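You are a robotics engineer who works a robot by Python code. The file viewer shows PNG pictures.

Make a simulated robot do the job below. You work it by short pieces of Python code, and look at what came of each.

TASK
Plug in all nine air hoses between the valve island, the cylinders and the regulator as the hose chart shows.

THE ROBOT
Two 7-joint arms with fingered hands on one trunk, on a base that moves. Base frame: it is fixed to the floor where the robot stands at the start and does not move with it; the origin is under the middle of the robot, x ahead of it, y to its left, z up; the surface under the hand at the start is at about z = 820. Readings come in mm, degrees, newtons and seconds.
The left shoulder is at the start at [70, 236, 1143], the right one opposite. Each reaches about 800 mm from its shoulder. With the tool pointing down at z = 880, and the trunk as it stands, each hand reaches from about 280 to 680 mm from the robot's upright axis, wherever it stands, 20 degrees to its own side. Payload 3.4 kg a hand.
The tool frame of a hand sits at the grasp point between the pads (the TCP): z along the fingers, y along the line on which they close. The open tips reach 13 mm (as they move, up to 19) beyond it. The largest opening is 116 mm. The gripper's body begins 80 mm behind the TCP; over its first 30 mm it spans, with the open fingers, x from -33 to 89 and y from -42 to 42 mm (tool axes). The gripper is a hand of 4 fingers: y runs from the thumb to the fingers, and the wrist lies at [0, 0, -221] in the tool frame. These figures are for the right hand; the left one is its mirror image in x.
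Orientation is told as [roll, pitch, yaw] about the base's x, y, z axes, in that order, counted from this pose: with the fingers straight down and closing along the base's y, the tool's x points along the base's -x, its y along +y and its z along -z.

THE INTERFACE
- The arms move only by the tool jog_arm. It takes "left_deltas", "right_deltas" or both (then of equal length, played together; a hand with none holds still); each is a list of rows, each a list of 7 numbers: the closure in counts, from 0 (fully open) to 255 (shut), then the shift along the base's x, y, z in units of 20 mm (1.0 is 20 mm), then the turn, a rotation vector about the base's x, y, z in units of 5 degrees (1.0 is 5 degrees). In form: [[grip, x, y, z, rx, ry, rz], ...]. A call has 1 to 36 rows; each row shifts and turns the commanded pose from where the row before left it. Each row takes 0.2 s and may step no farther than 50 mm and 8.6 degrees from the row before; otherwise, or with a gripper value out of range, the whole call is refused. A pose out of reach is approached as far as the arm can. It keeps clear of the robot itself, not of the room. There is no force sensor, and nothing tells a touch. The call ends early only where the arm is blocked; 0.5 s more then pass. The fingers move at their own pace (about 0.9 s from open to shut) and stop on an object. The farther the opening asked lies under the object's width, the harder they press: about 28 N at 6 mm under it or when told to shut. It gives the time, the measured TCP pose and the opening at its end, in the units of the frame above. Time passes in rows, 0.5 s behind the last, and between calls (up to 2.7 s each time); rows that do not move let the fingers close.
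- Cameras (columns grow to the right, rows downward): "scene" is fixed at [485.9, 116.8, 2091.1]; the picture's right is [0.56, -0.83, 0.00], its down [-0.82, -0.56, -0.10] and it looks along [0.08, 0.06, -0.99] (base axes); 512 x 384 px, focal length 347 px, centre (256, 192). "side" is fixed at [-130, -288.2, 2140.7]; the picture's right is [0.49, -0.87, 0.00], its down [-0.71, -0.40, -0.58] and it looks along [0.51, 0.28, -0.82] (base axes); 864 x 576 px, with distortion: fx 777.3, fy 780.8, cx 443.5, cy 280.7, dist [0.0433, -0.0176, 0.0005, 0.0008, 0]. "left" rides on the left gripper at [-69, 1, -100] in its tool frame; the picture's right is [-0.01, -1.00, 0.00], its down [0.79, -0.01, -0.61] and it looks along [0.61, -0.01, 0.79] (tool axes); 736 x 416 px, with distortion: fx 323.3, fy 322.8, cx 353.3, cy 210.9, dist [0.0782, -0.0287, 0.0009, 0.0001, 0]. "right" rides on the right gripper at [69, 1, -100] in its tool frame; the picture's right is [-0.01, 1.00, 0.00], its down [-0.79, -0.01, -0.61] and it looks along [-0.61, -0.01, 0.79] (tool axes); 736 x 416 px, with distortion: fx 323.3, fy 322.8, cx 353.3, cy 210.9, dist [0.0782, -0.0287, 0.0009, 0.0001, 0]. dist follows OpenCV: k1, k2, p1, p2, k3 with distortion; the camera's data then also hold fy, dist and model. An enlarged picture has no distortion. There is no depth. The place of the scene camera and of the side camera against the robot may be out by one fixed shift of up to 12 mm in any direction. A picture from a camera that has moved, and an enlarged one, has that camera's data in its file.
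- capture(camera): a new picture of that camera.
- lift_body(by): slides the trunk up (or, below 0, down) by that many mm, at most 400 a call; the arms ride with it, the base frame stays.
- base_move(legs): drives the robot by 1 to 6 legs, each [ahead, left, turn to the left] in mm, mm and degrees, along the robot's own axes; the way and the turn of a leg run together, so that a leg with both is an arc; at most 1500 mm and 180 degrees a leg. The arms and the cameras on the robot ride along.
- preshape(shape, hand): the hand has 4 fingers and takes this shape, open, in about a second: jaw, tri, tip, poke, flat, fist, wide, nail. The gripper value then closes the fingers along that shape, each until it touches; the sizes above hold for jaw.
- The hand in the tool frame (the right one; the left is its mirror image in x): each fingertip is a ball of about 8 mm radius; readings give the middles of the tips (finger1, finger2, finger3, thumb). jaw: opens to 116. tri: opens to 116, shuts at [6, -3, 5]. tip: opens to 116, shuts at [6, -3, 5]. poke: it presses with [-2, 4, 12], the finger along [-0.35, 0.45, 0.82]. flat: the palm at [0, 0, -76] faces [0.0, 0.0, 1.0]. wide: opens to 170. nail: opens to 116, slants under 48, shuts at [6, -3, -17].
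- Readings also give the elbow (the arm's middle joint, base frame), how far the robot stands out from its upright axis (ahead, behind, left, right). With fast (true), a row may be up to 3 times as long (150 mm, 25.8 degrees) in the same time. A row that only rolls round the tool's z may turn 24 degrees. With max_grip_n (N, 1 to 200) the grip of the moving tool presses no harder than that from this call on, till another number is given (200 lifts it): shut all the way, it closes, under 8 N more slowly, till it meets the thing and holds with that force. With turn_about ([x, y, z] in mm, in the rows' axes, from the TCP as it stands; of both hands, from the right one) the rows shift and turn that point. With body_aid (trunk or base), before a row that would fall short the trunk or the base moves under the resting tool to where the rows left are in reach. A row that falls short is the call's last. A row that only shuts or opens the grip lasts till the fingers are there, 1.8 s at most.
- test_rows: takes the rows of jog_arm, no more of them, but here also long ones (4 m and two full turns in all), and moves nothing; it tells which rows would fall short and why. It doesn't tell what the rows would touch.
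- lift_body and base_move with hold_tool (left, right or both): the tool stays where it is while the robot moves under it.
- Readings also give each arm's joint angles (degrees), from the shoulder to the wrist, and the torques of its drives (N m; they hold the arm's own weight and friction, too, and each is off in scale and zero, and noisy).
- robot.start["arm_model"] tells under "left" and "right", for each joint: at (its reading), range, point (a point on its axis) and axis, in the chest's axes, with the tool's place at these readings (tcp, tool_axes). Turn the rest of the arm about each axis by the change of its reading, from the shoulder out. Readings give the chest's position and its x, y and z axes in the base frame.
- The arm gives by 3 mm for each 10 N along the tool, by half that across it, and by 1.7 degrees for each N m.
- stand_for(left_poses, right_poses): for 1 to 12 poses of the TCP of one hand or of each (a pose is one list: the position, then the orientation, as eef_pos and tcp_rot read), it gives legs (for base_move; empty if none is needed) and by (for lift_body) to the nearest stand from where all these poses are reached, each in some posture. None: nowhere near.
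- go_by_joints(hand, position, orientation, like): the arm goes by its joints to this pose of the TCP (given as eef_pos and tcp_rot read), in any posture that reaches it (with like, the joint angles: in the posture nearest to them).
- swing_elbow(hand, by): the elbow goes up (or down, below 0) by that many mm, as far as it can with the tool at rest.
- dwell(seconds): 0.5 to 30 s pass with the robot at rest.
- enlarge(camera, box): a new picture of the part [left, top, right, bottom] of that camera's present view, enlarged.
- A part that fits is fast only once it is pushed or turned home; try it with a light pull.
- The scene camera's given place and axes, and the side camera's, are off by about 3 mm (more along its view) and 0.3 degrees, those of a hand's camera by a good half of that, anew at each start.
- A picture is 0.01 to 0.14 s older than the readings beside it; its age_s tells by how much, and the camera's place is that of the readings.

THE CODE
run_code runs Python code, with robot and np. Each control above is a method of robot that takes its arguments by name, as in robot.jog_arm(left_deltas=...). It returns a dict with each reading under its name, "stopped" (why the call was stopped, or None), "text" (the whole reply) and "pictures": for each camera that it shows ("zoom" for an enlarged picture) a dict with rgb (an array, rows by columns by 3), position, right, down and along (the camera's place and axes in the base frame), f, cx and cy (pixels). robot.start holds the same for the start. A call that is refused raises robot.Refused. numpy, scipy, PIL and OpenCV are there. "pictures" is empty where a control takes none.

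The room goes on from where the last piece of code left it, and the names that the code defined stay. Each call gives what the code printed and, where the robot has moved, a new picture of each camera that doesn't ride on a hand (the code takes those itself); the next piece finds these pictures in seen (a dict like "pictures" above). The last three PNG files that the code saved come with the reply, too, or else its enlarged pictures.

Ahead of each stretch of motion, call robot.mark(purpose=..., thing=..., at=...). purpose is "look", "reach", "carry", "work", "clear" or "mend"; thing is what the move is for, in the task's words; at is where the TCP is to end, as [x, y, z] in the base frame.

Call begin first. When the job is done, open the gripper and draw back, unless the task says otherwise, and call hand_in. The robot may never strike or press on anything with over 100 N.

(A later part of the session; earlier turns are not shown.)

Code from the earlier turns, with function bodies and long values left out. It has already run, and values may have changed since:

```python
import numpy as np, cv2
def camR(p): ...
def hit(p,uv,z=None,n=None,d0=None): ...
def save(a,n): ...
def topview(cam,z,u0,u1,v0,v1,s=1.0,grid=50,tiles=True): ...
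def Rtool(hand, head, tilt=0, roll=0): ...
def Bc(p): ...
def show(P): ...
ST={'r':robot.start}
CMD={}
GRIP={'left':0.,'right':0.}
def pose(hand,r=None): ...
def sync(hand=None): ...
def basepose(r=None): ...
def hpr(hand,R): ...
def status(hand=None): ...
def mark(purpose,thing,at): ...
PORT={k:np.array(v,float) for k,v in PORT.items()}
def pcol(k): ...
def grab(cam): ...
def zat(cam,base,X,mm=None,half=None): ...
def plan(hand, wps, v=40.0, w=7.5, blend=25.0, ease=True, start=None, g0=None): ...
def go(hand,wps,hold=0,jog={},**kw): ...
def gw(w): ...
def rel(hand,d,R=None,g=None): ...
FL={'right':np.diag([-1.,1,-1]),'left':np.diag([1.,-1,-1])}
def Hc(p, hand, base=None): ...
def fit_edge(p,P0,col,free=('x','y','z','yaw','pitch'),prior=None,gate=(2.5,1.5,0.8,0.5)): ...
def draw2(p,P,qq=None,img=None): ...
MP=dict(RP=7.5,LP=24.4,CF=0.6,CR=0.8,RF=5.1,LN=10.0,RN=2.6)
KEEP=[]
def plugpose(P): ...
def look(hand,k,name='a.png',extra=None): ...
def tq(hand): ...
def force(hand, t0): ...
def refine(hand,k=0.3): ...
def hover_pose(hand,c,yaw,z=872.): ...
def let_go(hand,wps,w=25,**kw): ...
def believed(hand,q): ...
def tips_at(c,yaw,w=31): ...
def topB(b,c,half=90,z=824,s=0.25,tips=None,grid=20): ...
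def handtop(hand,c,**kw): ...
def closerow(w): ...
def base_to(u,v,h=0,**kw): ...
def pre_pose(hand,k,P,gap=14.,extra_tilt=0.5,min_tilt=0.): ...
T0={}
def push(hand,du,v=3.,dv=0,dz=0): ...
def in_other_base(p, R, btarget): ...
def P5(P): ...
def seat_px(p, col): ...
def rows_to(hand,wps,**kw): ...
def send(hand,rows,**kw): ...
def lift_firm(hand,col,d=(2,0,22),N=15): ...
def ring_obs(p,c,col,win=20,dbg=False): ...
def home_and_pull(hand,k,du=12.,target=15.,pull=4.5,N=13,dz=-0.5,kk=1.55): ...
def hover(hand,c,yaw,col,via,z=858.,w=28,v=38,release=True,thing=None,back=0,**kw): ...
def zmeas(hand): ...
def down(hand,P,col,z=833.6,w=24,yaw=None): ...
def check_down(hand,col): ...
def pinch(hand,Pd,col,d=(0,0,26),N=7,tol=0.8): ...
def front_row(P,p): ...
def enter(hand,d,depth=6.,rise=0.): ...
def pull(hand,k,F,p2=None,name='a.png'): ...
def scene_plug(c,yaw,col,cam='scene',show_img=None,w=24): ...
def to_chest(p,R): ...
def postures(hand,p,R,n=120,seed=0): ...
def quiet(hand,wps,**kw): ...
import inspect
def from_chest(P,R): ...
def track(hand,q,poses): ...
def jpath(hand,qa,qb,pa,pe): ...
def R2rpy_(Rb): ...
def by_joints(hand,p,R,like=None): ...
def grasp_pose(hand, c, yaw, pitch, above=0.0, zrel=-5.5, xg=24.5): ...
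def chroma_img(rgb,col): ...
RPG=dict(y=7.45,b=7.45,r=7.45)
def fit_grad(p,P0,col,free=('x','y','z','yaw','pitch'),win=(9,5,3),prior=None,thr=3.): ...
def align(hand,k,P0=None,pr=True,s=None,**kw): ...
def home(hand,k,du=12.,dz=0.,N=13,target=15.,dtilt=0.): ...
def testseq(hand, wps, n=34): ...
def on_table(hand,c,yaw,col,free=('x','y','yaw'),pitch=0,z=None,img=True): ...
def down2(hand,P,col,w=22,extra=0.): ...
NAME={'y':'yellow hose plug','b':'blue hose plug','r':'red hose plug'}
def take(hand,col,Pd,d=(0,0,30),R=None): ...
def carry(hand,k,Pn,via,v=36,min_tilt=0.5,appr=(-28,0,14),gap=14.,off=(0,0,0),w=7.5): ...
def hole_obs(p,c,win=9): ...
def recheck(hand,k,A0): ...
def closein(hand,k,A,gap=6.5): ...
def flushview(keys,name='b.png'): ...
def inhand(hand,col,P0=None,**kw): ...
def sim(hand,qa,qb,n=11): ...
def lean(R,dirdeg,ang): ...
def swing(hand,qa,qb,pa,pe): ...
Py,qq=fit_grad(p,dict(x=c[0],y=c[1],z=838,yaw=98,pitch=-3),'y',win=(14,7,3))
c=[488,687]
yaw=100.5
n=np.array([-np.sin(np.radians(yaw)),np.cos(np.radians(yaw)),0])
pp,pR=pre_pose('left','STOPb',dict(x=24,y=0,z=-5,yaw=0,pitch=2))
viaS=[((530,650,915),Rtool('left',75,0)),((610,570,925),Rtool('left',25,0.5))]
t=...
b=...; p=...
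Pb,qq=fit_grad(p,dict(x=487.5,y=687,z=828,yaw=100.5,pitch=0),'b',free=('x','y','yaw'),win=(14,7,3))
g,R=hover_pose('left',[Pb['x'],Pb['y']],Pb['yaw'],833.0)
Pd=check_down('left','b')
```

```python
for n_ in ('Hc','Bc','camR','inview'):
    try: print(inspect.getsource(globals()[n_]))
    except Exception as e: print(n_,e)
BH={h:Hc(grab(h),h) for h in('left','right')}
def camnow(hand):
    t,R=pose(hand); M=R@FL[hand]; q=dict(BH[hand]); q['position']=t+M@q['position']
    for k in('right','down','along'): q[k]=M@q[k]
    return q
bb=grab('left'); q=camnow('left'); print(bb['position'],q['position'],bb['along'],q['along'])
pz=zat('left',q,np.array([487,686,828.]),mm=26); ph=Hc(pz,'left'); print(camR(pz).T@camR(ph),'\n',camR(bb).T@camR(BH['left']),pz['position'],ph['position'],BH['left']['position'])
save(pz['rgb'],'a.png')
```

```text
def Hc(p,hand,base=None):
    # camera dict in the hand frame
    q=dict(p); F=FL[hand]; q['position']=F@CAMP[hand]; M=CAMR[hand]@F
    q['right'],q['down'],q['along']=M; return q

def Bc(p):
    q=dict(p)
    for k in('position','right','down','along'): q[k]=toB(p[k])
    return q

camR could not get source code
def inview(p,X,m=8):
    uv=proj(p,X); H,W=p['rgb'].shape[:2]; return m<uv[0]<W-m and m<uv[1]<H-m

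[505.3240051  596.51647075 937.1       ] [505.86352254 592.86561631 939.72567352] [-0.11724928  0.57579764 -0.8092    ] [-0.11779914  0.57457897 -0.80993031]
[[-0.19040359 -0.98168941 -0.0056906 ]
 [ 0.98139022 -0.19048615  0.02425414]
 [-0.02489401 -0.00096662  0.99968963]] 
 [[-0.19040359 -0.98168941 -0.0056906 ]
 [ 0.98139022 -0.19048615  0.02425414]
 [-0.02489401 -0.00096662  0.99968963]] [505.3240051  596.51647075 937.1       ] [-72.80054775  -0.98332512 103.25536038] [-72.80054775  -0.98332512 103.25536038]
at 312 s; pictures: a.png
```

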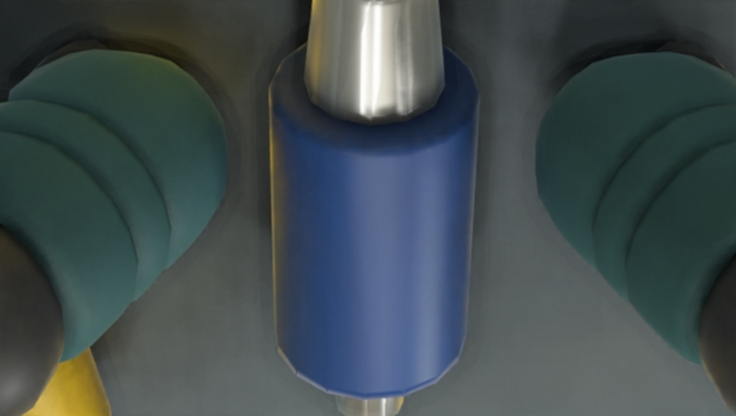

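```python
def inhand_q(hand,col,P0):
    RPG['b']=7.41 if hand=='left' else 7.5
    p=Hc(zat(hand,BH[hand],np.array([23.,0,-7]),mm=40),hand)
    try:
        P,qq=fit_grad(p,P5(P0),col)
        if P['n']<170 or P['rms']>0.15:
            Pe,_=fit_edge(p,P5(P0),col); P2,q2=fit_grad(p,P5(Pe),col)
            if P2['n']/(0.1+P2['rms'])>P['n']/(0.1+P['rms']): P,qq=P2,q2
    except Exception as e: return dict(P5(P0),rms=9,n=0),p,None
    return P,p,qq
def measure(hand,k,P0,port=None):
    col=pcol(k); port=PORT[k] if port is None else port
    P,p,qq=inhand_q(hand,col,P0); q=camnow(hand)
    pz=zat(hand,q,port,mm=30); M=camR(pz).T@camR(BH[hand]); pz=dict(pz); pz['position']=q['position']
    c,a=plugpose(P); tip=M@(c+a*(MP['LP']/2+MP['LN'])-BH[hand]['position']); ax=M@a
    d=ring_obs(pz,port,col); h=hole_obs(pz,port if d is None else d['X'])
    if d is not None and d['cov']<0.4: d=None
    if h is not None and (h['cov']<0.45 or abs(h['r']-3.25)>0.2): h=None
    A=dict(P=P,ax=ax,tip=tip,ok=False,img=np.vstack([pz['rgb'],draw2(p,P,qq)])); KEEP.append((k+' m',ST['r'],p,pz))
    print('plug',show(P),'axis',np.degrees([np.arctan2(ax[1],ax[0]),np.arcsin(ax[2])]).round(1))
    if d is None and h is None: print('port not seen'); return A
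    ss=[(1.,0.012)]
    if d is not None and d['cov']>0.6: ss.append((10.55/d['r'],0.007))
    if h is not None and h['cov']>0.8: ss.append((3.26/h['r'],0.006))
    s=sum(v/e**2 for v,e in ss)/sum(1/e**2 for v,e in ss); X=(h or d)['X']
    A.update(port=q['position']+(X-q['position'])*s,d=(X-q['position'])*s-tip,ok=P['n']>150 and P['rms']<0.2 and -9<P['z']<2)
    print('port',A['port'].round(1),'scales',[round(v,3) for v,e in ss],'d',A['d'].round(2),'t',ST['r']['t']); return A
def carry2(hand,k,Pn,via,v=36,min_tilt=0.5,appr=(-28,0,14),gap=11.,off=(0,0,0),w=7.5,auto=True):
    pp,pR=pre_pose(hand,k,Pn,min_tilt=min_tilt,gap=gap); pp=pp+off
    wps=list(via)+[(pp+appr,pR)]
    rows,e,g,_=plan(hand,wps,v=v,w=w,blend=20); rows2,e2,g,_=plan(hand,[(pp+[appr[0]*0.35,appr[1]*0.2,0],pR),(pp,pR)],v=11,ease=False,blend=4,start=e)
    rows=rows+rows2
    mark('carry',NAME[pcol(k)],pp)
    for i in range(0,len(rows),36):
        send(hand,rows[i:i+36])
        if ST['r']['stopped']: sync(hand); return None
    CMD[hand]=e2; status(hand)
    return plugin(hand,k,Pn) if auto else None
def plugin(hand,k,Pn,port=None):
    A=measure(hand,k,Pn,port); save(A['img'],'a.png')
    if not A['ok'] or A['d'][0]<3 or np.abs(A['d'][1:]).max()>9: return A
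    mark('work',NAME[pcol(k)],CMD[hand][0]+A['d']+[9,0,0])
    if np.abs(A['d'][1:]).max()>1.3 or A['d'][0]>13:
        go(hand,[rel(hand,[A['d'][0]-6.5,A['d'][1],A['d'][2]])],v=5,ease=False)
        A=measure(hand,k,A['P'],A['port']); save(A['img'],'a.png')
        if not A['ok'] or A['d'][0]<2 or np.abs(A['d'][1:]).max()>2.6: return A
    pitch=np.degrees(np.arcsin(A['ax'][2]))
    A['F']=enter(hand,A['d'],depth=6.5,rise=np.clip(0.12*pitch,-0.5,1.0))
    p=Hc(zat(hand,BH[hand],np.array([26.,0,-7]),mm=42),hand); KEEP.append((k+' in',ST['r'],p)); save(np.vstack([A['img'],p['rgb']]),'a.png')
    return A
def take2(hand,col,Pd,d=(0,0,30),R=None,zmin=-7.5):
    rows=[[255.,0,0,0,0,0,0]]; send(hand,rows,max_grip_n=5); print('closed',ST['r'][hand+'_fingertips'])
    ft=np.array(ST['r'][hand+'_fingertips']); sx=1 if hand=='left' else -1; fr=ft[ft[:,0]*sx>0]; gap=abs(fr[0,1]-fr[1,1])
    if gap<23: print('front gap',gap); save(grab(hand)['rgb'],'a.png'); return None
    mark('carry',NAME[col],CMD[hand][0]+d)
    send(hand,rows_to(hand,[rel(hand,[0,0,8]),rel(hand,d,R)],v=13,ease=False,blend=3))
    Pn,p,qq=inhand_q(hand,col,dict(P5(Pd),x=24,z=-5)); print('lifted',show(Pn)); save(draw2(p,Pn,qq),'a.png')
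    return Pn if (Pn['rms']<0.2 and Pn['n']>150 and zmin<Pn['z']<1.5) else None
Pn=take2('left','b',Pd)
if Pn: A=carry2('left','STOPb',Pn,viaS,v=32,min_tilt=0.8)
```

```text
closed [[-19.2, 12.7, 5.3], [18.5, 10.3, 4.9], [19.4, -15.3, 5.2], [-18.2, -7.5, 6.0]]
lifted {'x': 24.01, 'y': 2.75, 'z': -5.0, 'yaw': 6.58, 'pitch': 5.54, 'rms': 0.06, 'n': 227.0}
t 319.5 stopped None base [182.4 323.6  -0.1] chest z 1252.0
left [699.  514.2 881. ] head,tilt,roll [-6.6  0.9 -0.1] w 0.3 err [ 0.6 -1.8 -1.1] q [74, 39, -93, 83, 78, -75, -50] elbow [ 471.  708. 1186.]
plug {'x': 22.3, 'y': 2.65, 'z': -3.57, 'yaw': 6.18, 'pitch': 3.7, 'rms': 0.06, 'n': 245.0} axis [-0.5  4.7]
port [754.3 515.1 880.3] scales [1.0, np.float64(0.996), np.float64(1.001)] d [11.77  1.1   0.72] t 319.5
t 321.5 stopped None base [182.2 323.5  -0.1] chest z 1252.3
left [715.2 515.4 883. ] head,tilt,roll [-6.6  0.8 -0.1] w 0.3 err [-1.5 -1.7 -0.3] q [74, 36, -92, 77, 79, -75, -53] elbow [ 476.  697. 1183.]
[[-19.2, 12.7, 5.3], [18.5, 10.3, 4.9], [18.5, -15.1, 5.1], [-17.9, -7.4, 6.0]] F [7.7 0.7 1.8]
at 321 s; pictures: scene, side, a.png
```

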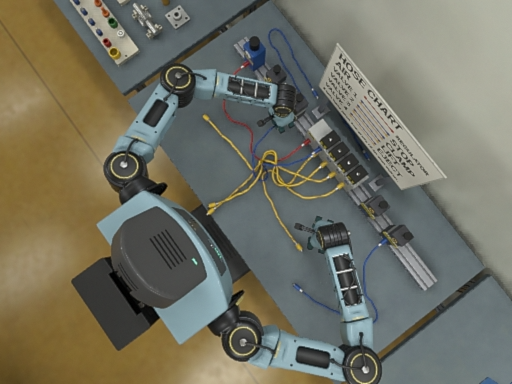

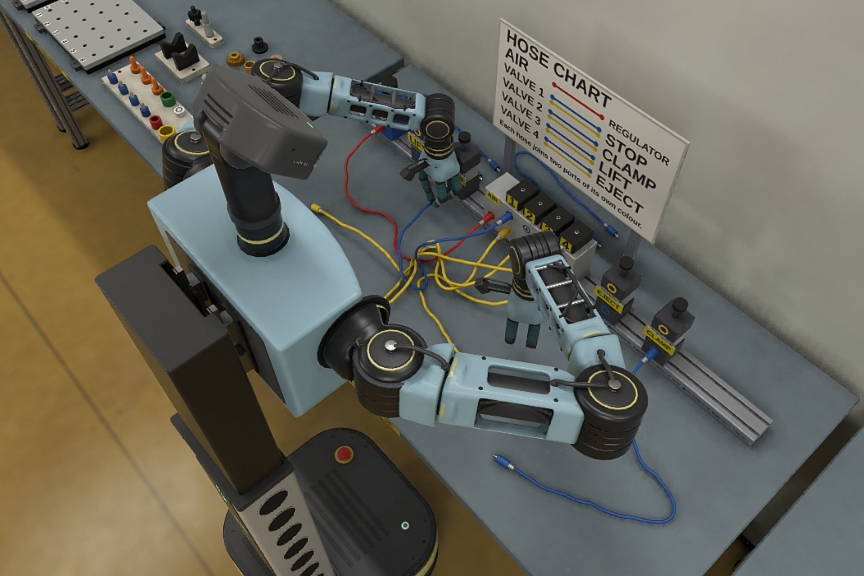

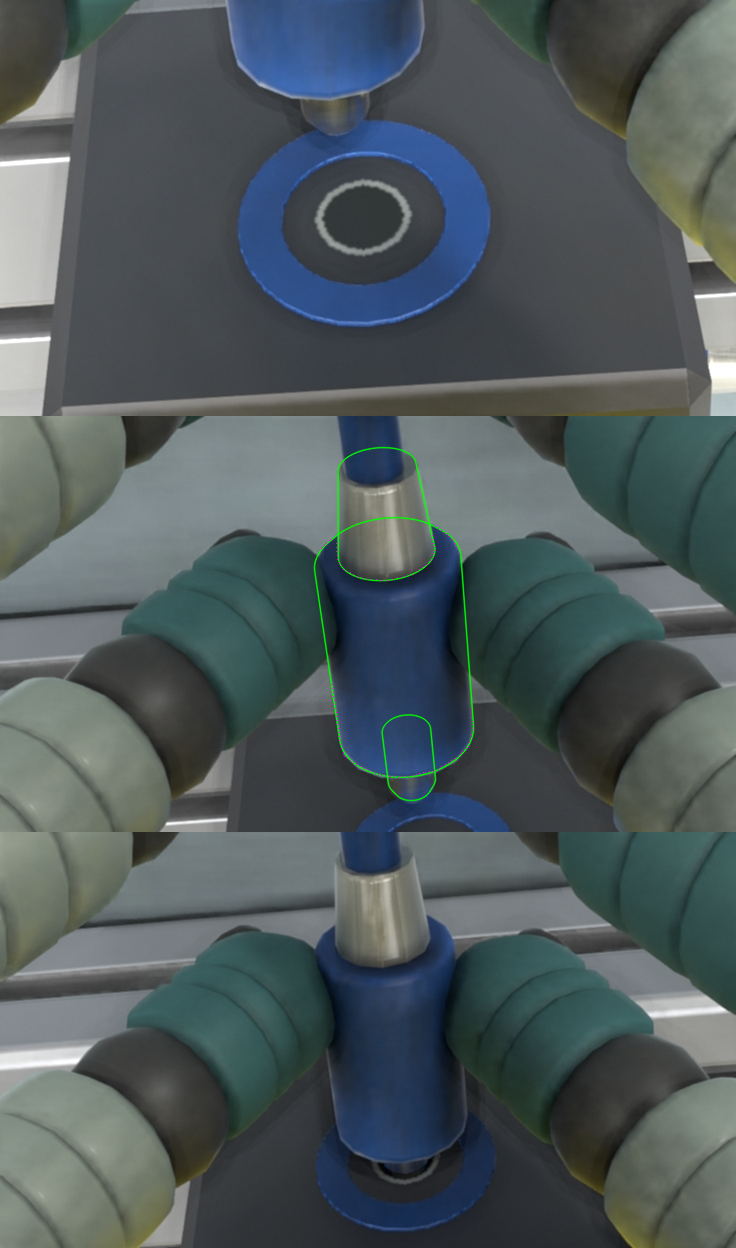

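```python
def home(hand,k,du=12.,dz=0.,N=13,target=18.,dtilt=0.,dhead=0.,dv=0.):
    p0,R=CMD[hand]; h=hpr(hand,R); R1=Rtool(hand,h[0]+dhead,h[1]+dtilt,h[2])
    c=np.array([21.,0,-5]); off=R@FL[hand]@c-R1@FL[hand]@c
    send(hand,rows_to(hand,[(p0+off+[du*0.3,dv,dz*0.8],R1),(p0+off+[du,dv,dz],R1)],v=3.2,ease=False,blend=0.5),max_grip_n=N)
    F=force(hand,T0[hand]); print('home F',F,pose(hand)[0].round(1),hpr(hand,pose(hand)[1]).round(1))
    if F[0]<target-1.5: F=push(hand,min(3.5,(target-F[0])/1.6))
    p2,b=look(hand,k+' home'); return F,p2
F,p2=home('left','STOPb',du=12.,dz=0.,dtilt=1.7,dhead=3.)
```

```text
home F [19.5 -0.2 -1.5] [722.4 515.4 881.8] [-3.7  2.3  0.1]
at 323 s; pictures: scene, side, a.png
```

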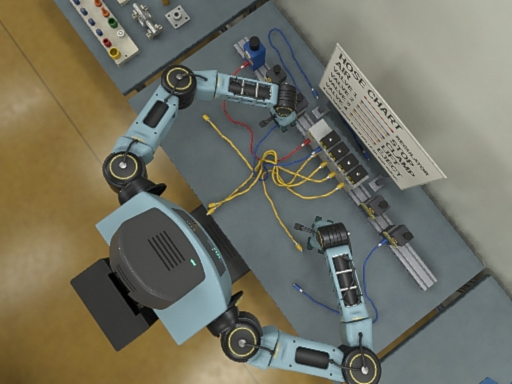

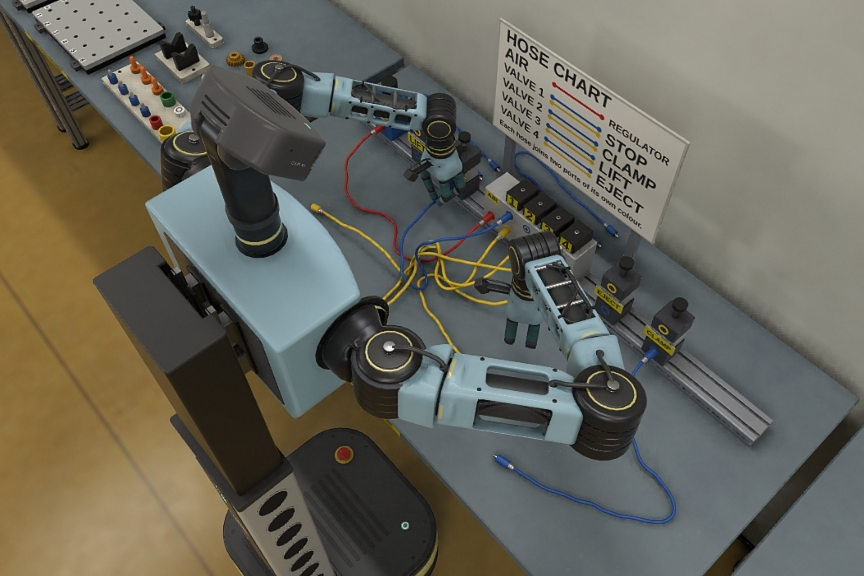

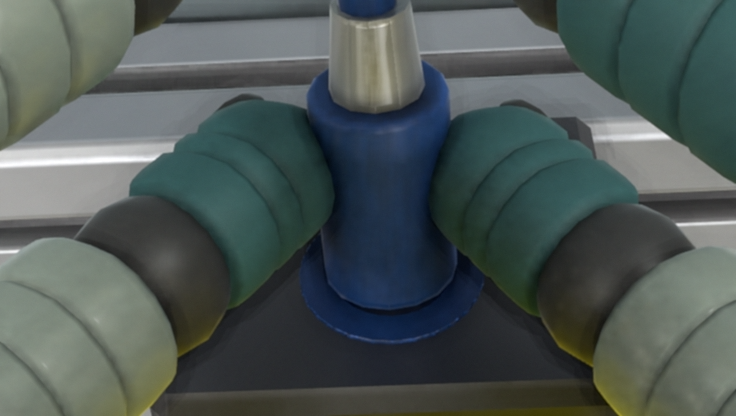

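```python
P,p,qq=inhand_q('left','b',dict(x=20.5,y=2.5,z=-5,yaw=4,pitch=0)); M=pose('left')[1]@FL['left']; ax=M@plugpose(P)[1]
print(show(P),np.degrees([np.arctan2(ax[1],ax[0]),np.arcsin(ax[2])]).round(1),pose('left')[0]+M@plugpose(P)[0])
sd=grab('side'); save(zat('side',sd,np.array([740,516,930.]),half=72)['rgb'],'b.png'); save(np.vstack([grab('left')['rgb'],draw2(p,P,qq)]),'a.png')
```

```text
{'x': 18.24, 'y': 1.33, 'z': -3.48, 'yaw': 4.76, 'pitch': 3.0, 'rms': 0.06, 'n': 210.0} [1.1 5.3] [740.78780818 515.50590668 879.06140503]
at 323 s; pictures: b.png, a.png
```

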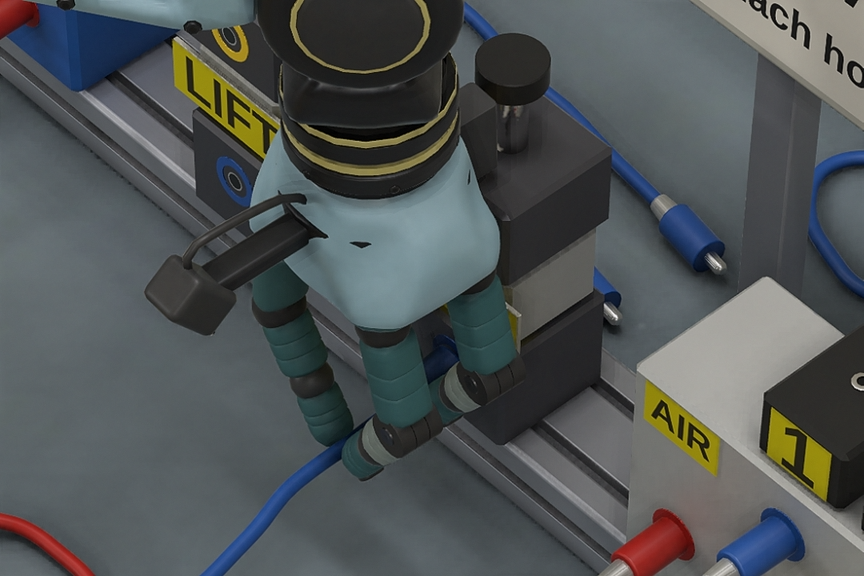

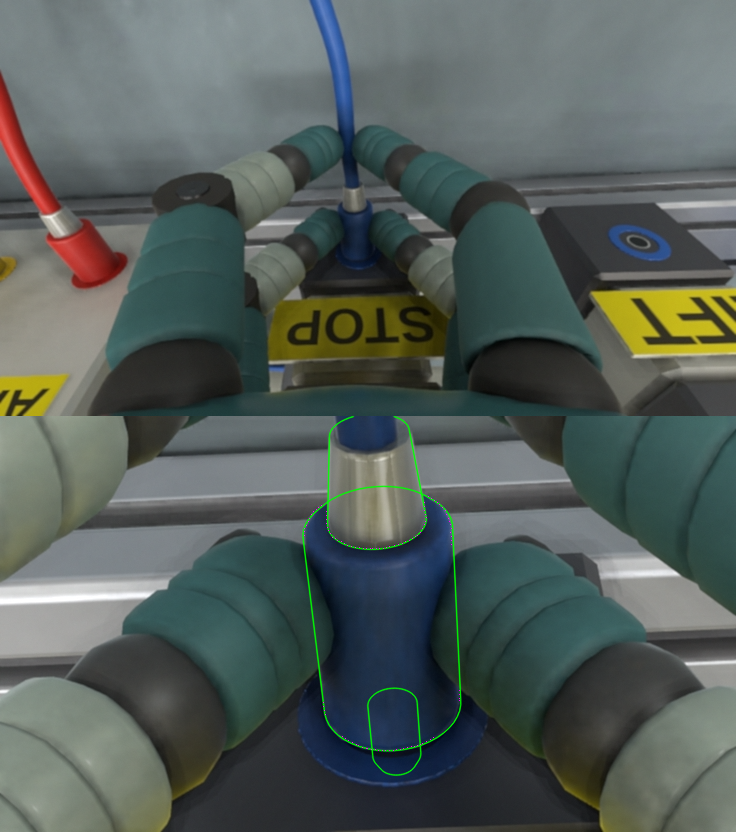

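```python
cP=pose('left')[0]+M@plugpose(P)[0]
mark('work','blue hose plug',[716,515,884])
p0,R=CMD['left']; e0=p0-pose('left')[0]; print(e0)
rows=rows_to('left',[(p0+[-9,0,0],R)],v=5,ease=False)+[closerow(22)]
g,Rg=grasp_pose('left',cP+[0,0,0.3],-1,1.5,zrel=-4.5,xg=26.)
GRIP['left']=gw(22); rows+=rows_to('left',[(g+[0.3,1.2,0.5],Rg)],v=5,ease=False)
send('left',rows); T0['left']=tq('left'); status('left')
Pd,p,qq=inhand_q('left','b',dict(x=26,y=0,z=-4.5,yaw=2,pitch=3)); print(show(Pd)); save(draw2(p,Pd,qq),'a.png')
```

```text
[6.06248687 0.6700177  0.89790011]
t 324.7 stopped None base [182.3 323.6  -0.1] chest z 1253.0
left [716.3 516.1 882. ] head,tilt,roll [-1.2  1.5  0. ] w 22.5 err [ 1.3 -1.  -1.7] q [73, 37, -92, 79, 78, -75, -47] elbow [ 478.  701. 1183.]
{'x': 25.14, 'y': -0.76, 'z': -3.65, 'yaw': 1.8, 'pitch': 2.57, 'rms': 0.08, 'n': 323.0}
at 325 s; pictures: scene, side, a.png
```

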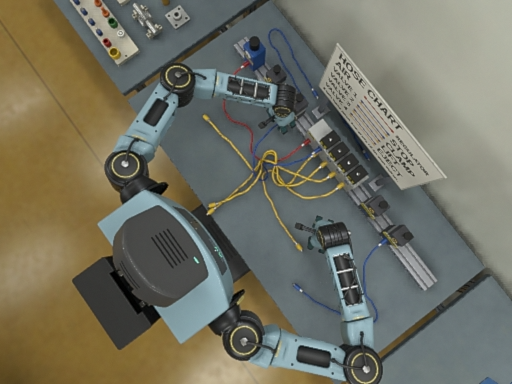

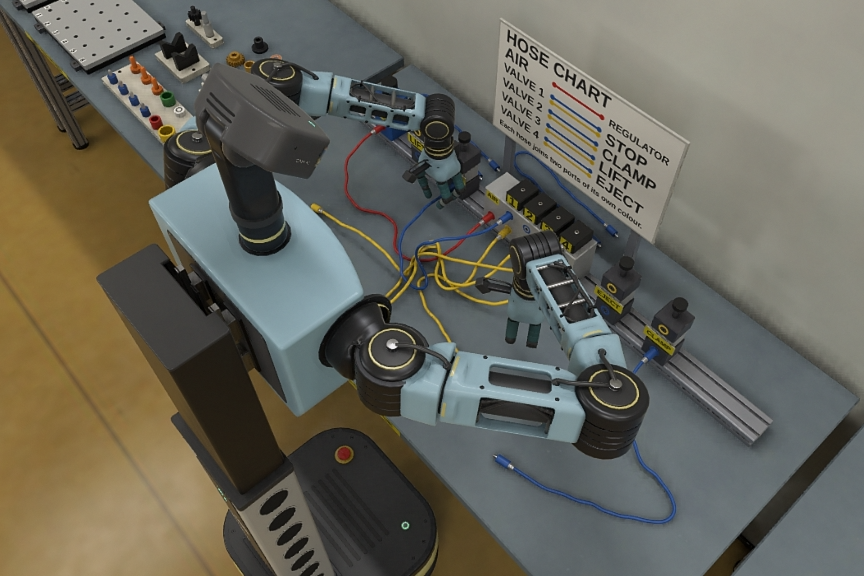

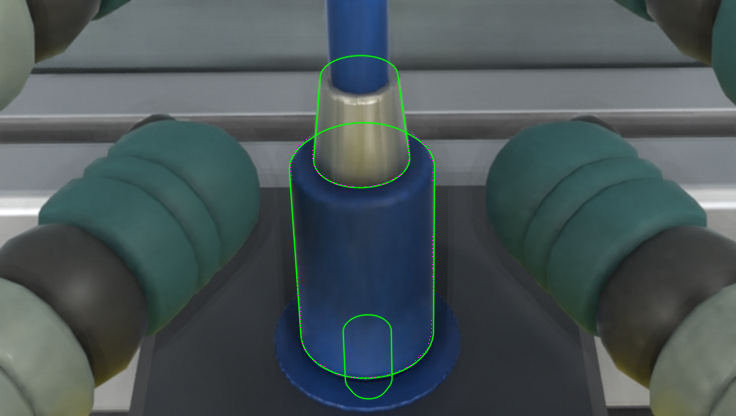

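```python
send('left',[[255.,0,0,0,0,0,0]],max_grip_n=16); print(force('left',T0['left']))
F,p2=home('left','STOPb',du=12.,dz=1.8,N=16,target=19)
```

```text
[ 0.3 -0.3  0. ]
home F [21.8 -0.9  0.7] [719.5 516.5 883.5] [-1.2  0.7 -0. ]
at 328 s; pictures: scene, side, a.png
```

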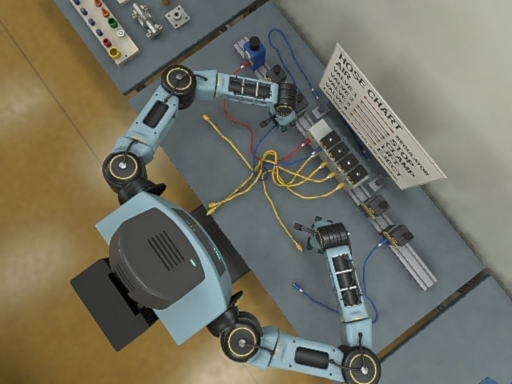

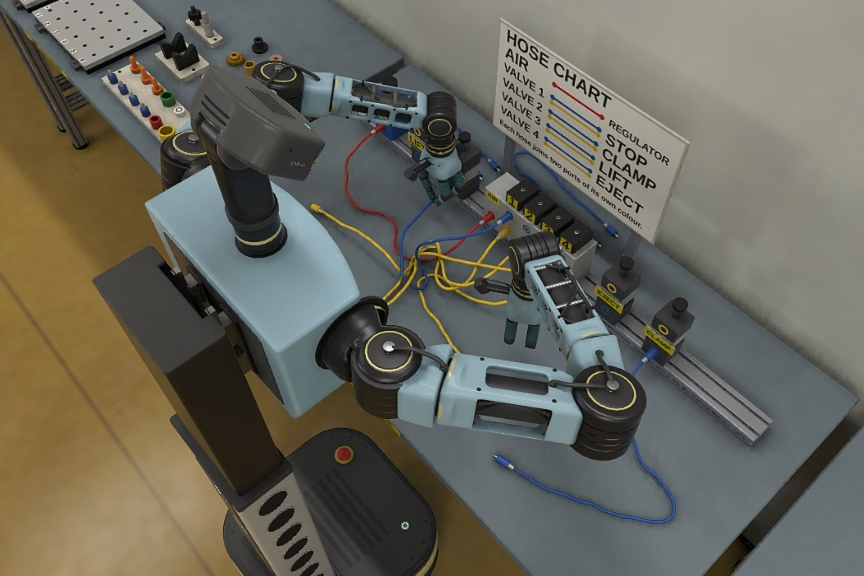

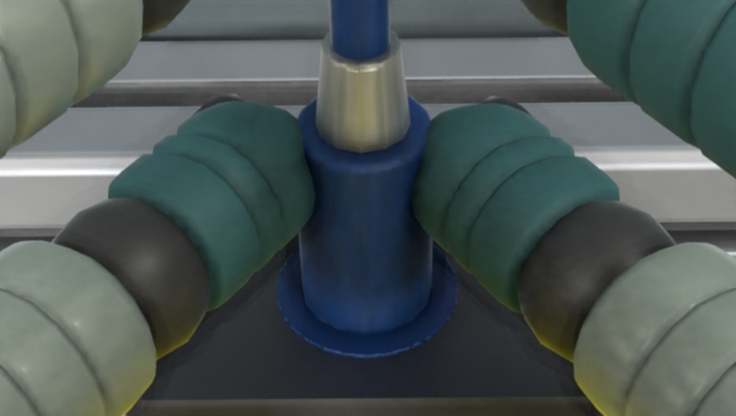

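```python
F2=pull('left','STOPb',F,p2)
im=topview('scene',828,280,720,250,650,s=0.4,tiles=6); save(im,'top.png')
```

```text
push -12.0 F [-2.4 -1.2  0.9] tcp [717.  515.5 883.3] None
at 329 s; pictures: scene, side, a.png, top.png
```

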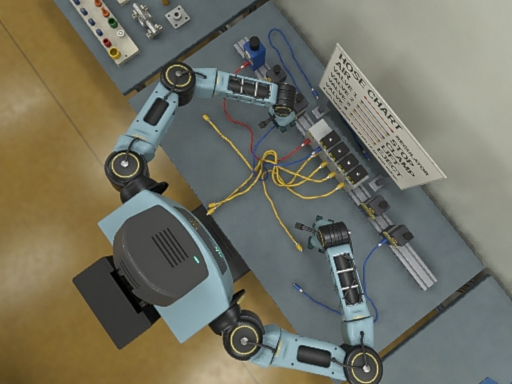

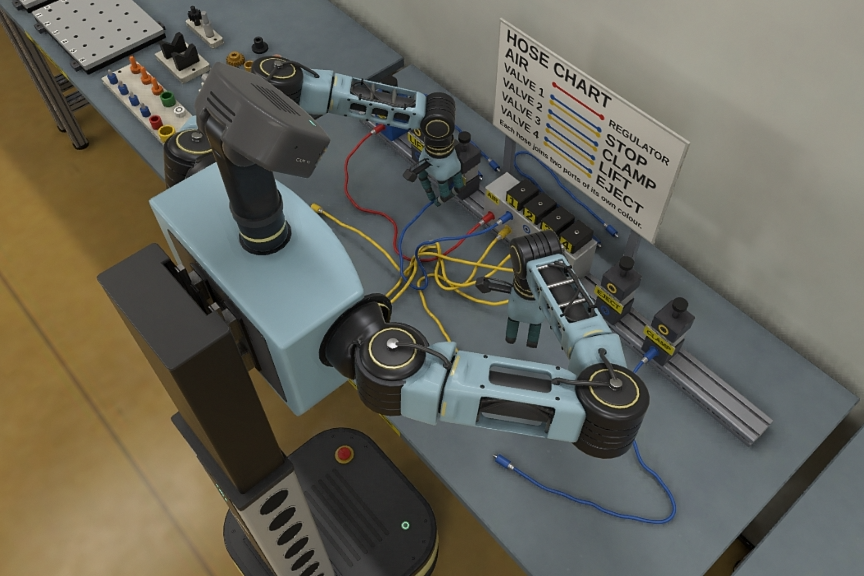

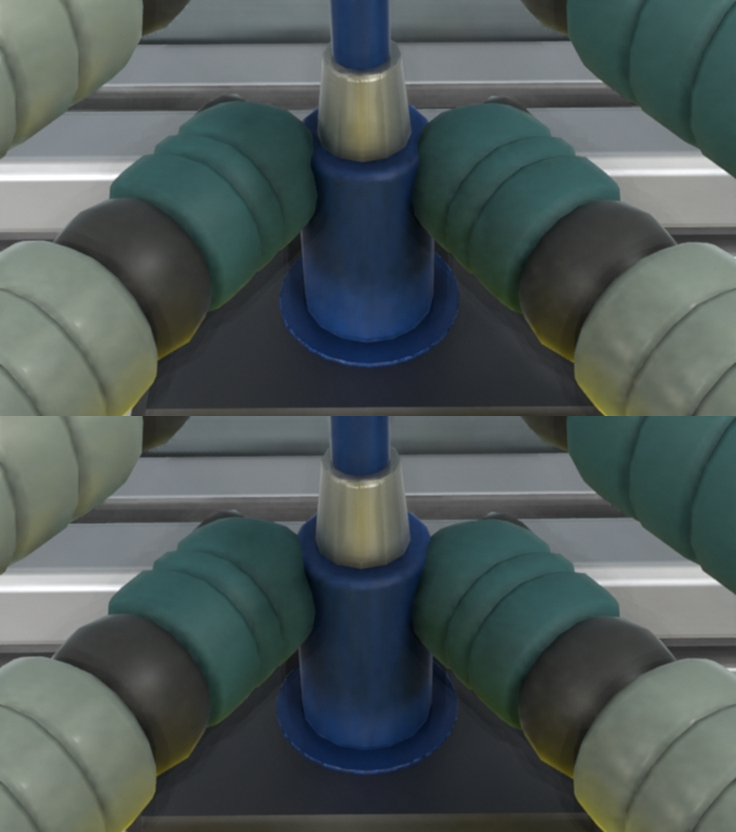

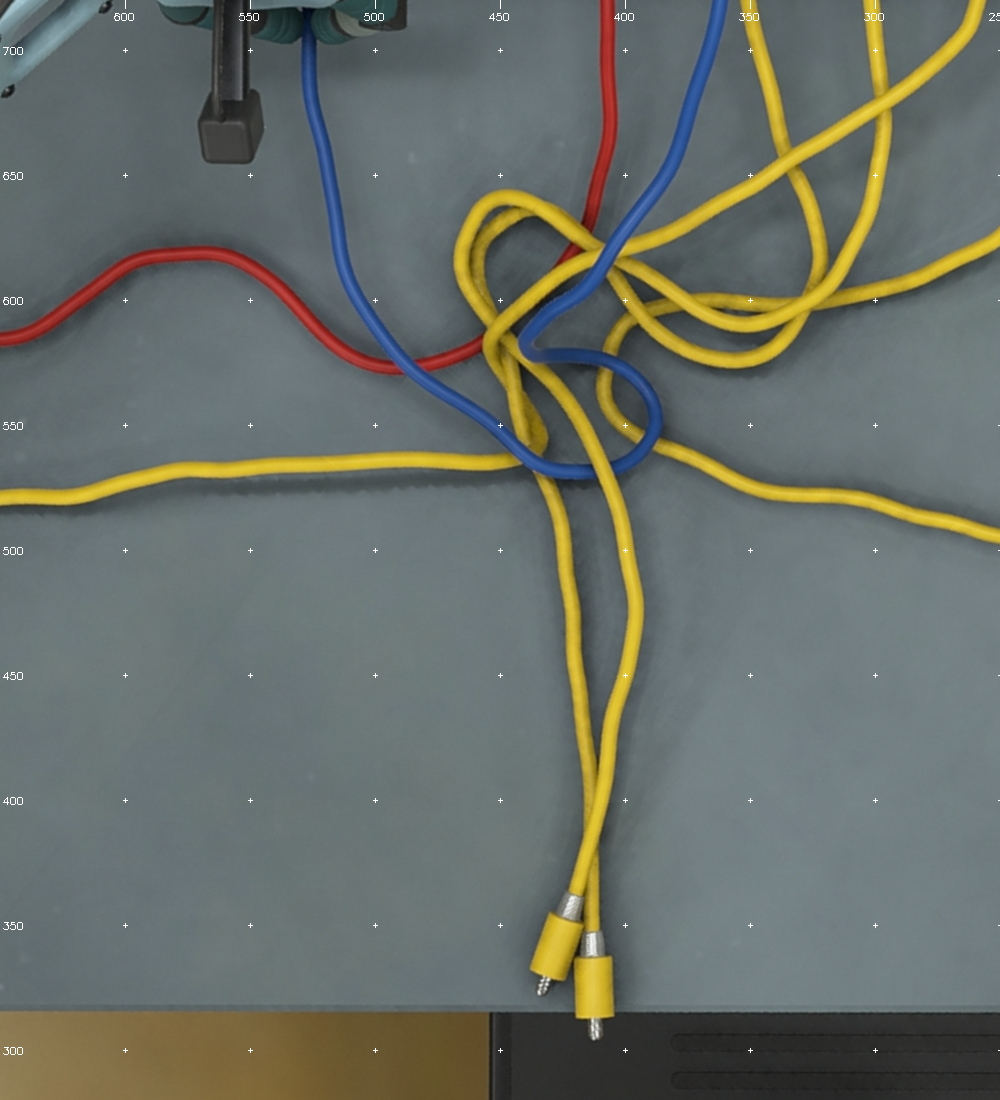

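```python
sd=grab('side'); save(zat('side',sd,np.array([585,420,850.]),half=72)['rgb'],'b.png')
im=topview('scene',850,500,670,300,500,s=0.2,tiles=6,grid=0); save(im,'top.png')
rb=grab('right'); save(rb['rgb'],'a.png')
P1=scene_plug([341,428],160,'y'); P2=scene_plug([326,412],180,'y')
```

```text
scene {'x': 328.2, 'y': 418.38, 'z': 828.0, 'yaw': 216.15, 'pitch': 0.0, 'r': 7.5, 'L': 23.7, 'rms': 10.0}
scene {'x': 328.41, 'y': 414.64, 'z': 828.0, 'yaw': 180.48, 'pitch': 0.0, 'r': 7.5, 'L': 23.7, 'rms': 10.16}
at 329 s; pictures: b.png, top.png, a.png
```

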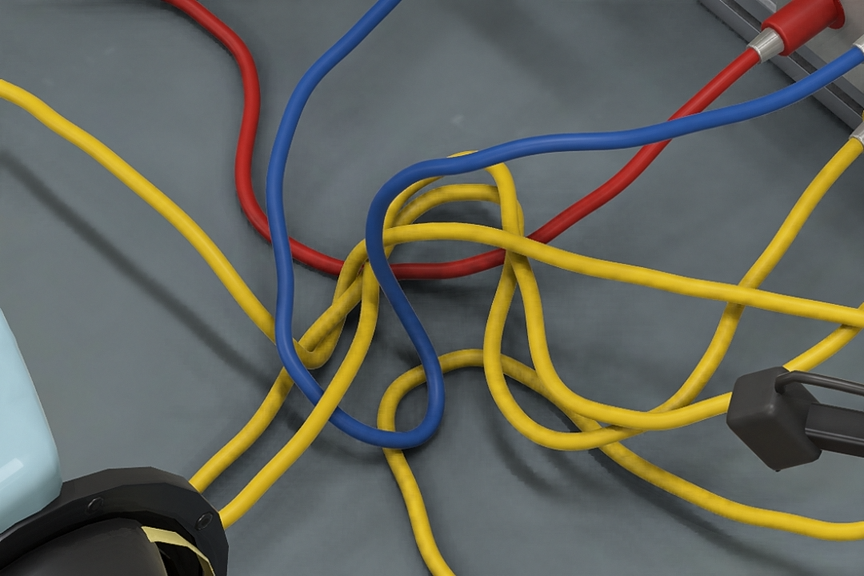

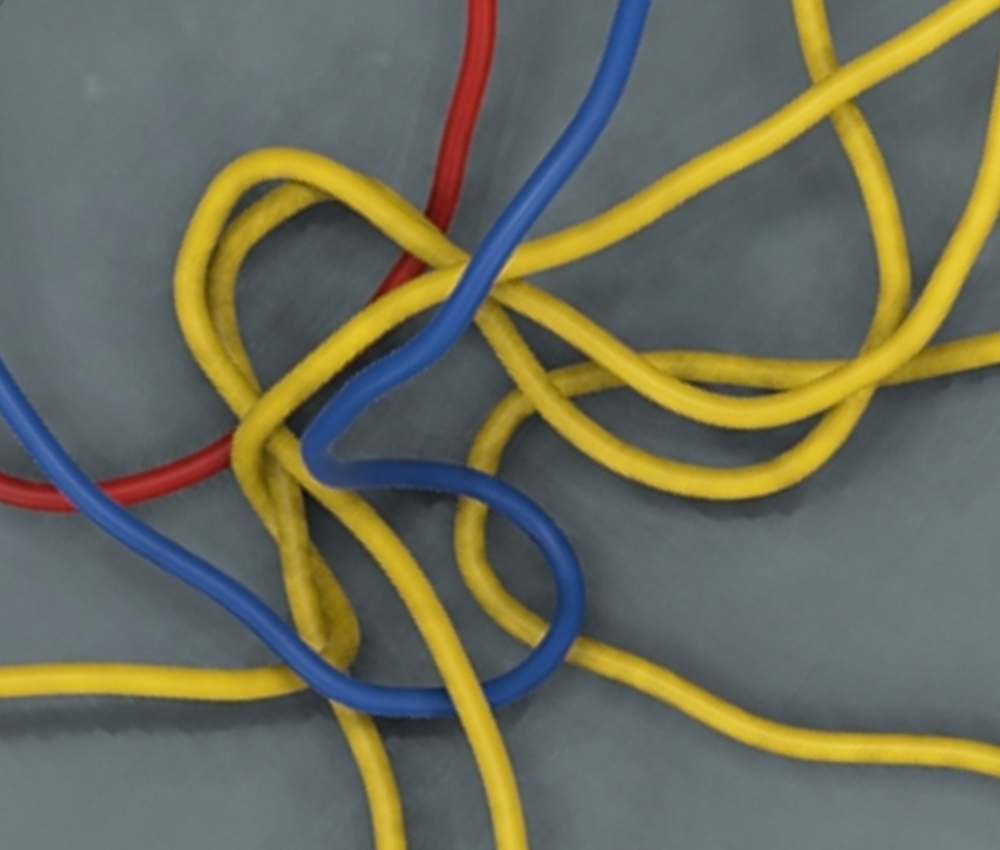

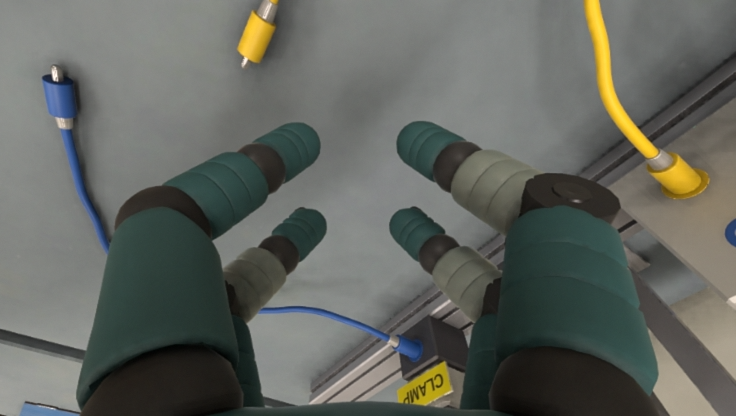

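```python
TILT=-8
g,R=hover_pose('right',[341,428],160,862.); pp,pR=pre_pose('right','CLAMPy',dict(x=24,y=0,z=-5,yaw=0,pitch=2))
w1=[((470,300,945),Rtool('right',-135,0)),(g+[15,-10,35],R),(g,R),(g-[0,0,27],R)]
w2=[(g+[8,0,10],R),((430,330,930),Rtool('right',-150,0)),((500,160,975),Rtool('right',-90,0)),((590,10,985),Rtool('right',-30,0)),(pp+[-28,0,14],pR),(pp,pR),(pp+[24,0,0],pR)]
print(testseq('right',w1)); print(testseq('right',w1+w2))
for dz in(60,100):
    sh=lambda w:[(np.array(a,float)-[0,0,dz],b) for a,b in w]
    print(dz,testseq('right',sh(w1+w2)))
    TILT=-2; g2,R2=hover_pose('left',[326,412],180,862.); pl,plR=pre_pose('left','STOPy',dict(x=24,y=0,z=-5,yaw=0,pitch=2))
    wl=[((660,540,950+dz),Rtool('left',0,0)),((560,600,980),Rtool('left',70,0)),((440,470,920),Rtool('left',150,0)),(g2,R2),(g2-[0,0,28],R2),(g2+[10,0,10],R2),((450,490,930),Rtool('left',130,0)),((560,560,975),Rtool('left',50,0)),(pl+[-28,0,14],plR),(pl,plR),(pl+[24,0,0],plR)]
    print('  left',testseq('left',sh(wl)))
```

```text
19 right hand would fall short: row 14, 15, 16, 17 (row 14: joint 6, 7 at its end (1 is at the shoulder); short by 5.0 mm and 2.0 degrees; another posture of the arm reaches the last pose; with body_aid the robot looks for a place from which the rows are in reach)
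36 right hand would fall short: row 12, 13, 14, 15, 16, 17, 18, 19 (row 12: joint 6, 7 at its end (1 is at the shoulder); short by 24.0 mm and 10.0 degrees; another posture of the arm reaches the last pose; with body_aid the robot looks for a place from which the rows are in reach)
60 36 right hand would fall short: row 15, 16 (row 15: the arm would meet the robot's body; short by 50.0 mm and 1.0 degrees; another posture of the arm reaches the last pose; with body_aid the robot looks for a place from which the rows are in reach)
  left 35 every row is in reach
100 36 right hand would fall short: row 15 (row 15: the arm would meet the robot's body; short by 52.0 mm and 0.0 degrees; another posture of the arm reaches the last pose; with body_aid the robot looks for a place from which the rows are in reach)
  left 35 every row is in reach
at 329 s; pictures: scene, side
```

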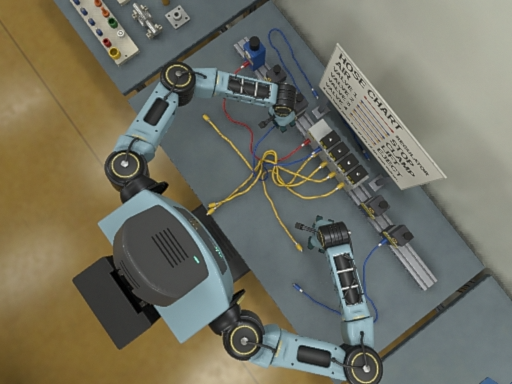

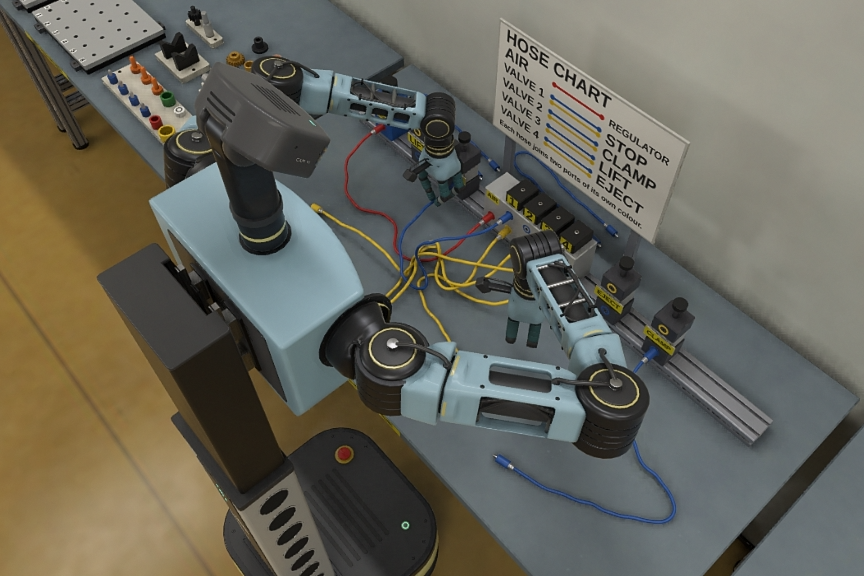

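```python
b0=basepose()
def shifted(w,BT,dz=0): return [(in_other_base(np.array(a,float)-[0,0,dz],b,BT)) for a,b in w]
TILT=-8
g,R=hover_pose('right',[341,428],160,862.)
w1=[((520,260,950),Rtool('right',30,0)),((420,380,925),Rtool('right',120,0)),(g+[0,0,25],R),(g,R),(g-[0,0,27],R)]
w2=[(g+[8,0,10],R),((430,380,940),Rtool('right',125,0)),((500,240,985),Rtool('right',60,0)),((590,40,990),Rtool('right',5,0)),(pp+[-28,0,14],pR),(pp,pR),(pp+[24,0,0],pR)]
for BT,dz in(((125,290,0),0),((125,290,0),50),((135,270,0),40),((110,270,0),0)):
    print(BT,dz,testseq('right',shifted(w1+w2,BT,dz))); print('   left',testseq('left',shifted(wl[1:],BT,dz)))
```

```text
(125, 290, 0) 0 34 every row is in reach
   left 36 every row is in reach
(125, 290, 0) 50 34 every row is in reach
   left 36 every row is in reach
(135, 270, 0) 40 34 every row is in reach
   left 36 every row is in reach
(110, 270, 0) 0 34 every row is in reach
   left 36 every row is in reach
at 329 s; pictures: scene, side
```

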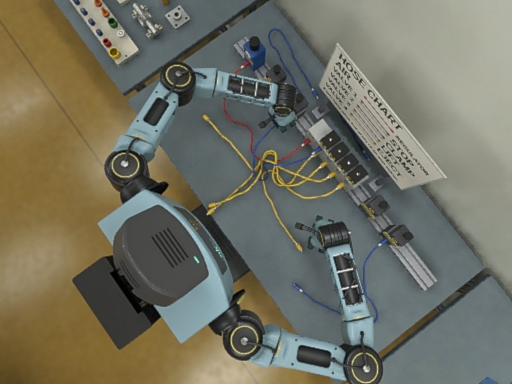

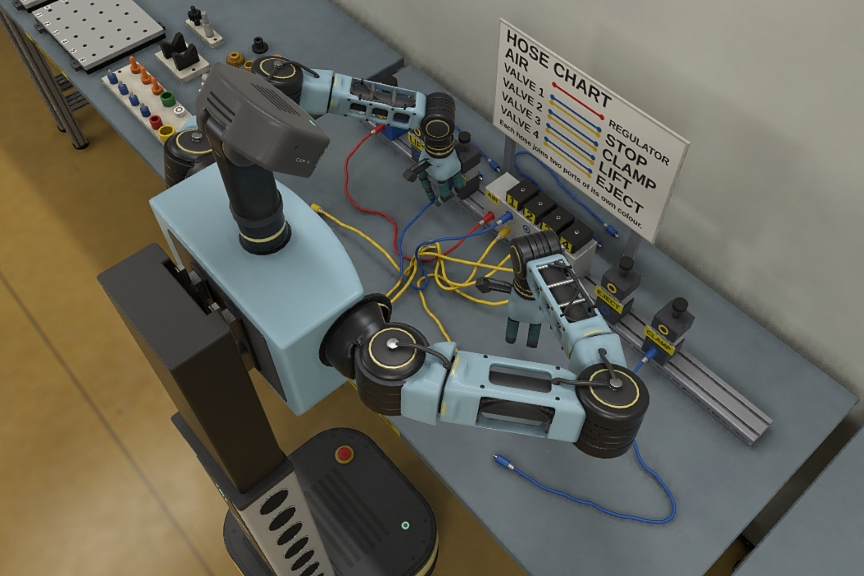

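```python
BT=(128,285,0); p0,Rc=CMD['left']
e,Re=in_other_base([565,610,975],Rtool('left',50,0),BT)
wps=[(p0+[-8,0,22],Rc,gw(25)),(p0+[-45,15,60],Rc,gw(26)),(e,Re,gw(26))]
print(quiet('left',wps,v=38,blend=15)); mark('clear','blue hose plug',e); let_go('left',wps,v=38,blend=15)
mark('reach','yellow hose plug',g); base_to(*BT); status()
wps=[((470,290,945),Rtool('right',50,0),gw(24)),((400,395,915),Rtool('right',135,-4),gw(24)),(g+[0,0,22],R,gw(24)),(g+[0,0,6],R,gw(24))]
t=quiet('right',wps,v=40,w=8.3,blend=12); print(t)
if 'every row' in t:
    go('right',wps,v=40,w=8.3,blend=12); status('right'); print(refine('right',0.6))
    b=believed('right',grab('right')); p=believed('right',zat('right',b,np.array([345,420,830.]),mm=55))
    save(np.vstack([b['rgb'],p['rgb']]),'a.png'); save(topB(b,[365,420],half=70,z=828,s=0.2),'b.png')
```

```text
10 every row is in reach
t 334.0 stopped None base [124.1 285.2   0.2] chest z 1252.7
left [565.9 608.9 973.4] head,tilt,roll [49.8  0.1 -0.1] w 25.7 err [ 1.2 -0.4 -1.1] q [79, 72, -88, 109, 84, -83, -2] elbow [ 307.  771. 1231.]
right [513.9  92.  954.8] head,tilt,roll [-54.9  -0.    0.2] w 26.8 err [ 0.2 -0.6 -0.2] q [86, 58, -100, 123, 81, -79, 30] elbow [ 360. -167. 1236.]
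28 every row is in reach
t 340.4 stopped None base [124.1 285.2   0.2] chest z 1252.8
right [365.9 419.7 869. ] head,tilt,roll [160.3  -8.1   0.6] w 25.3 err [1.9 0.1 1. ] q [75, -18, -112, 93, 69, -80, -134] elbow [ 437.  156. 1179.]
[2.2 0.7 0.2]
at 340 s; pictures: scene, side, a.png, b.png
```

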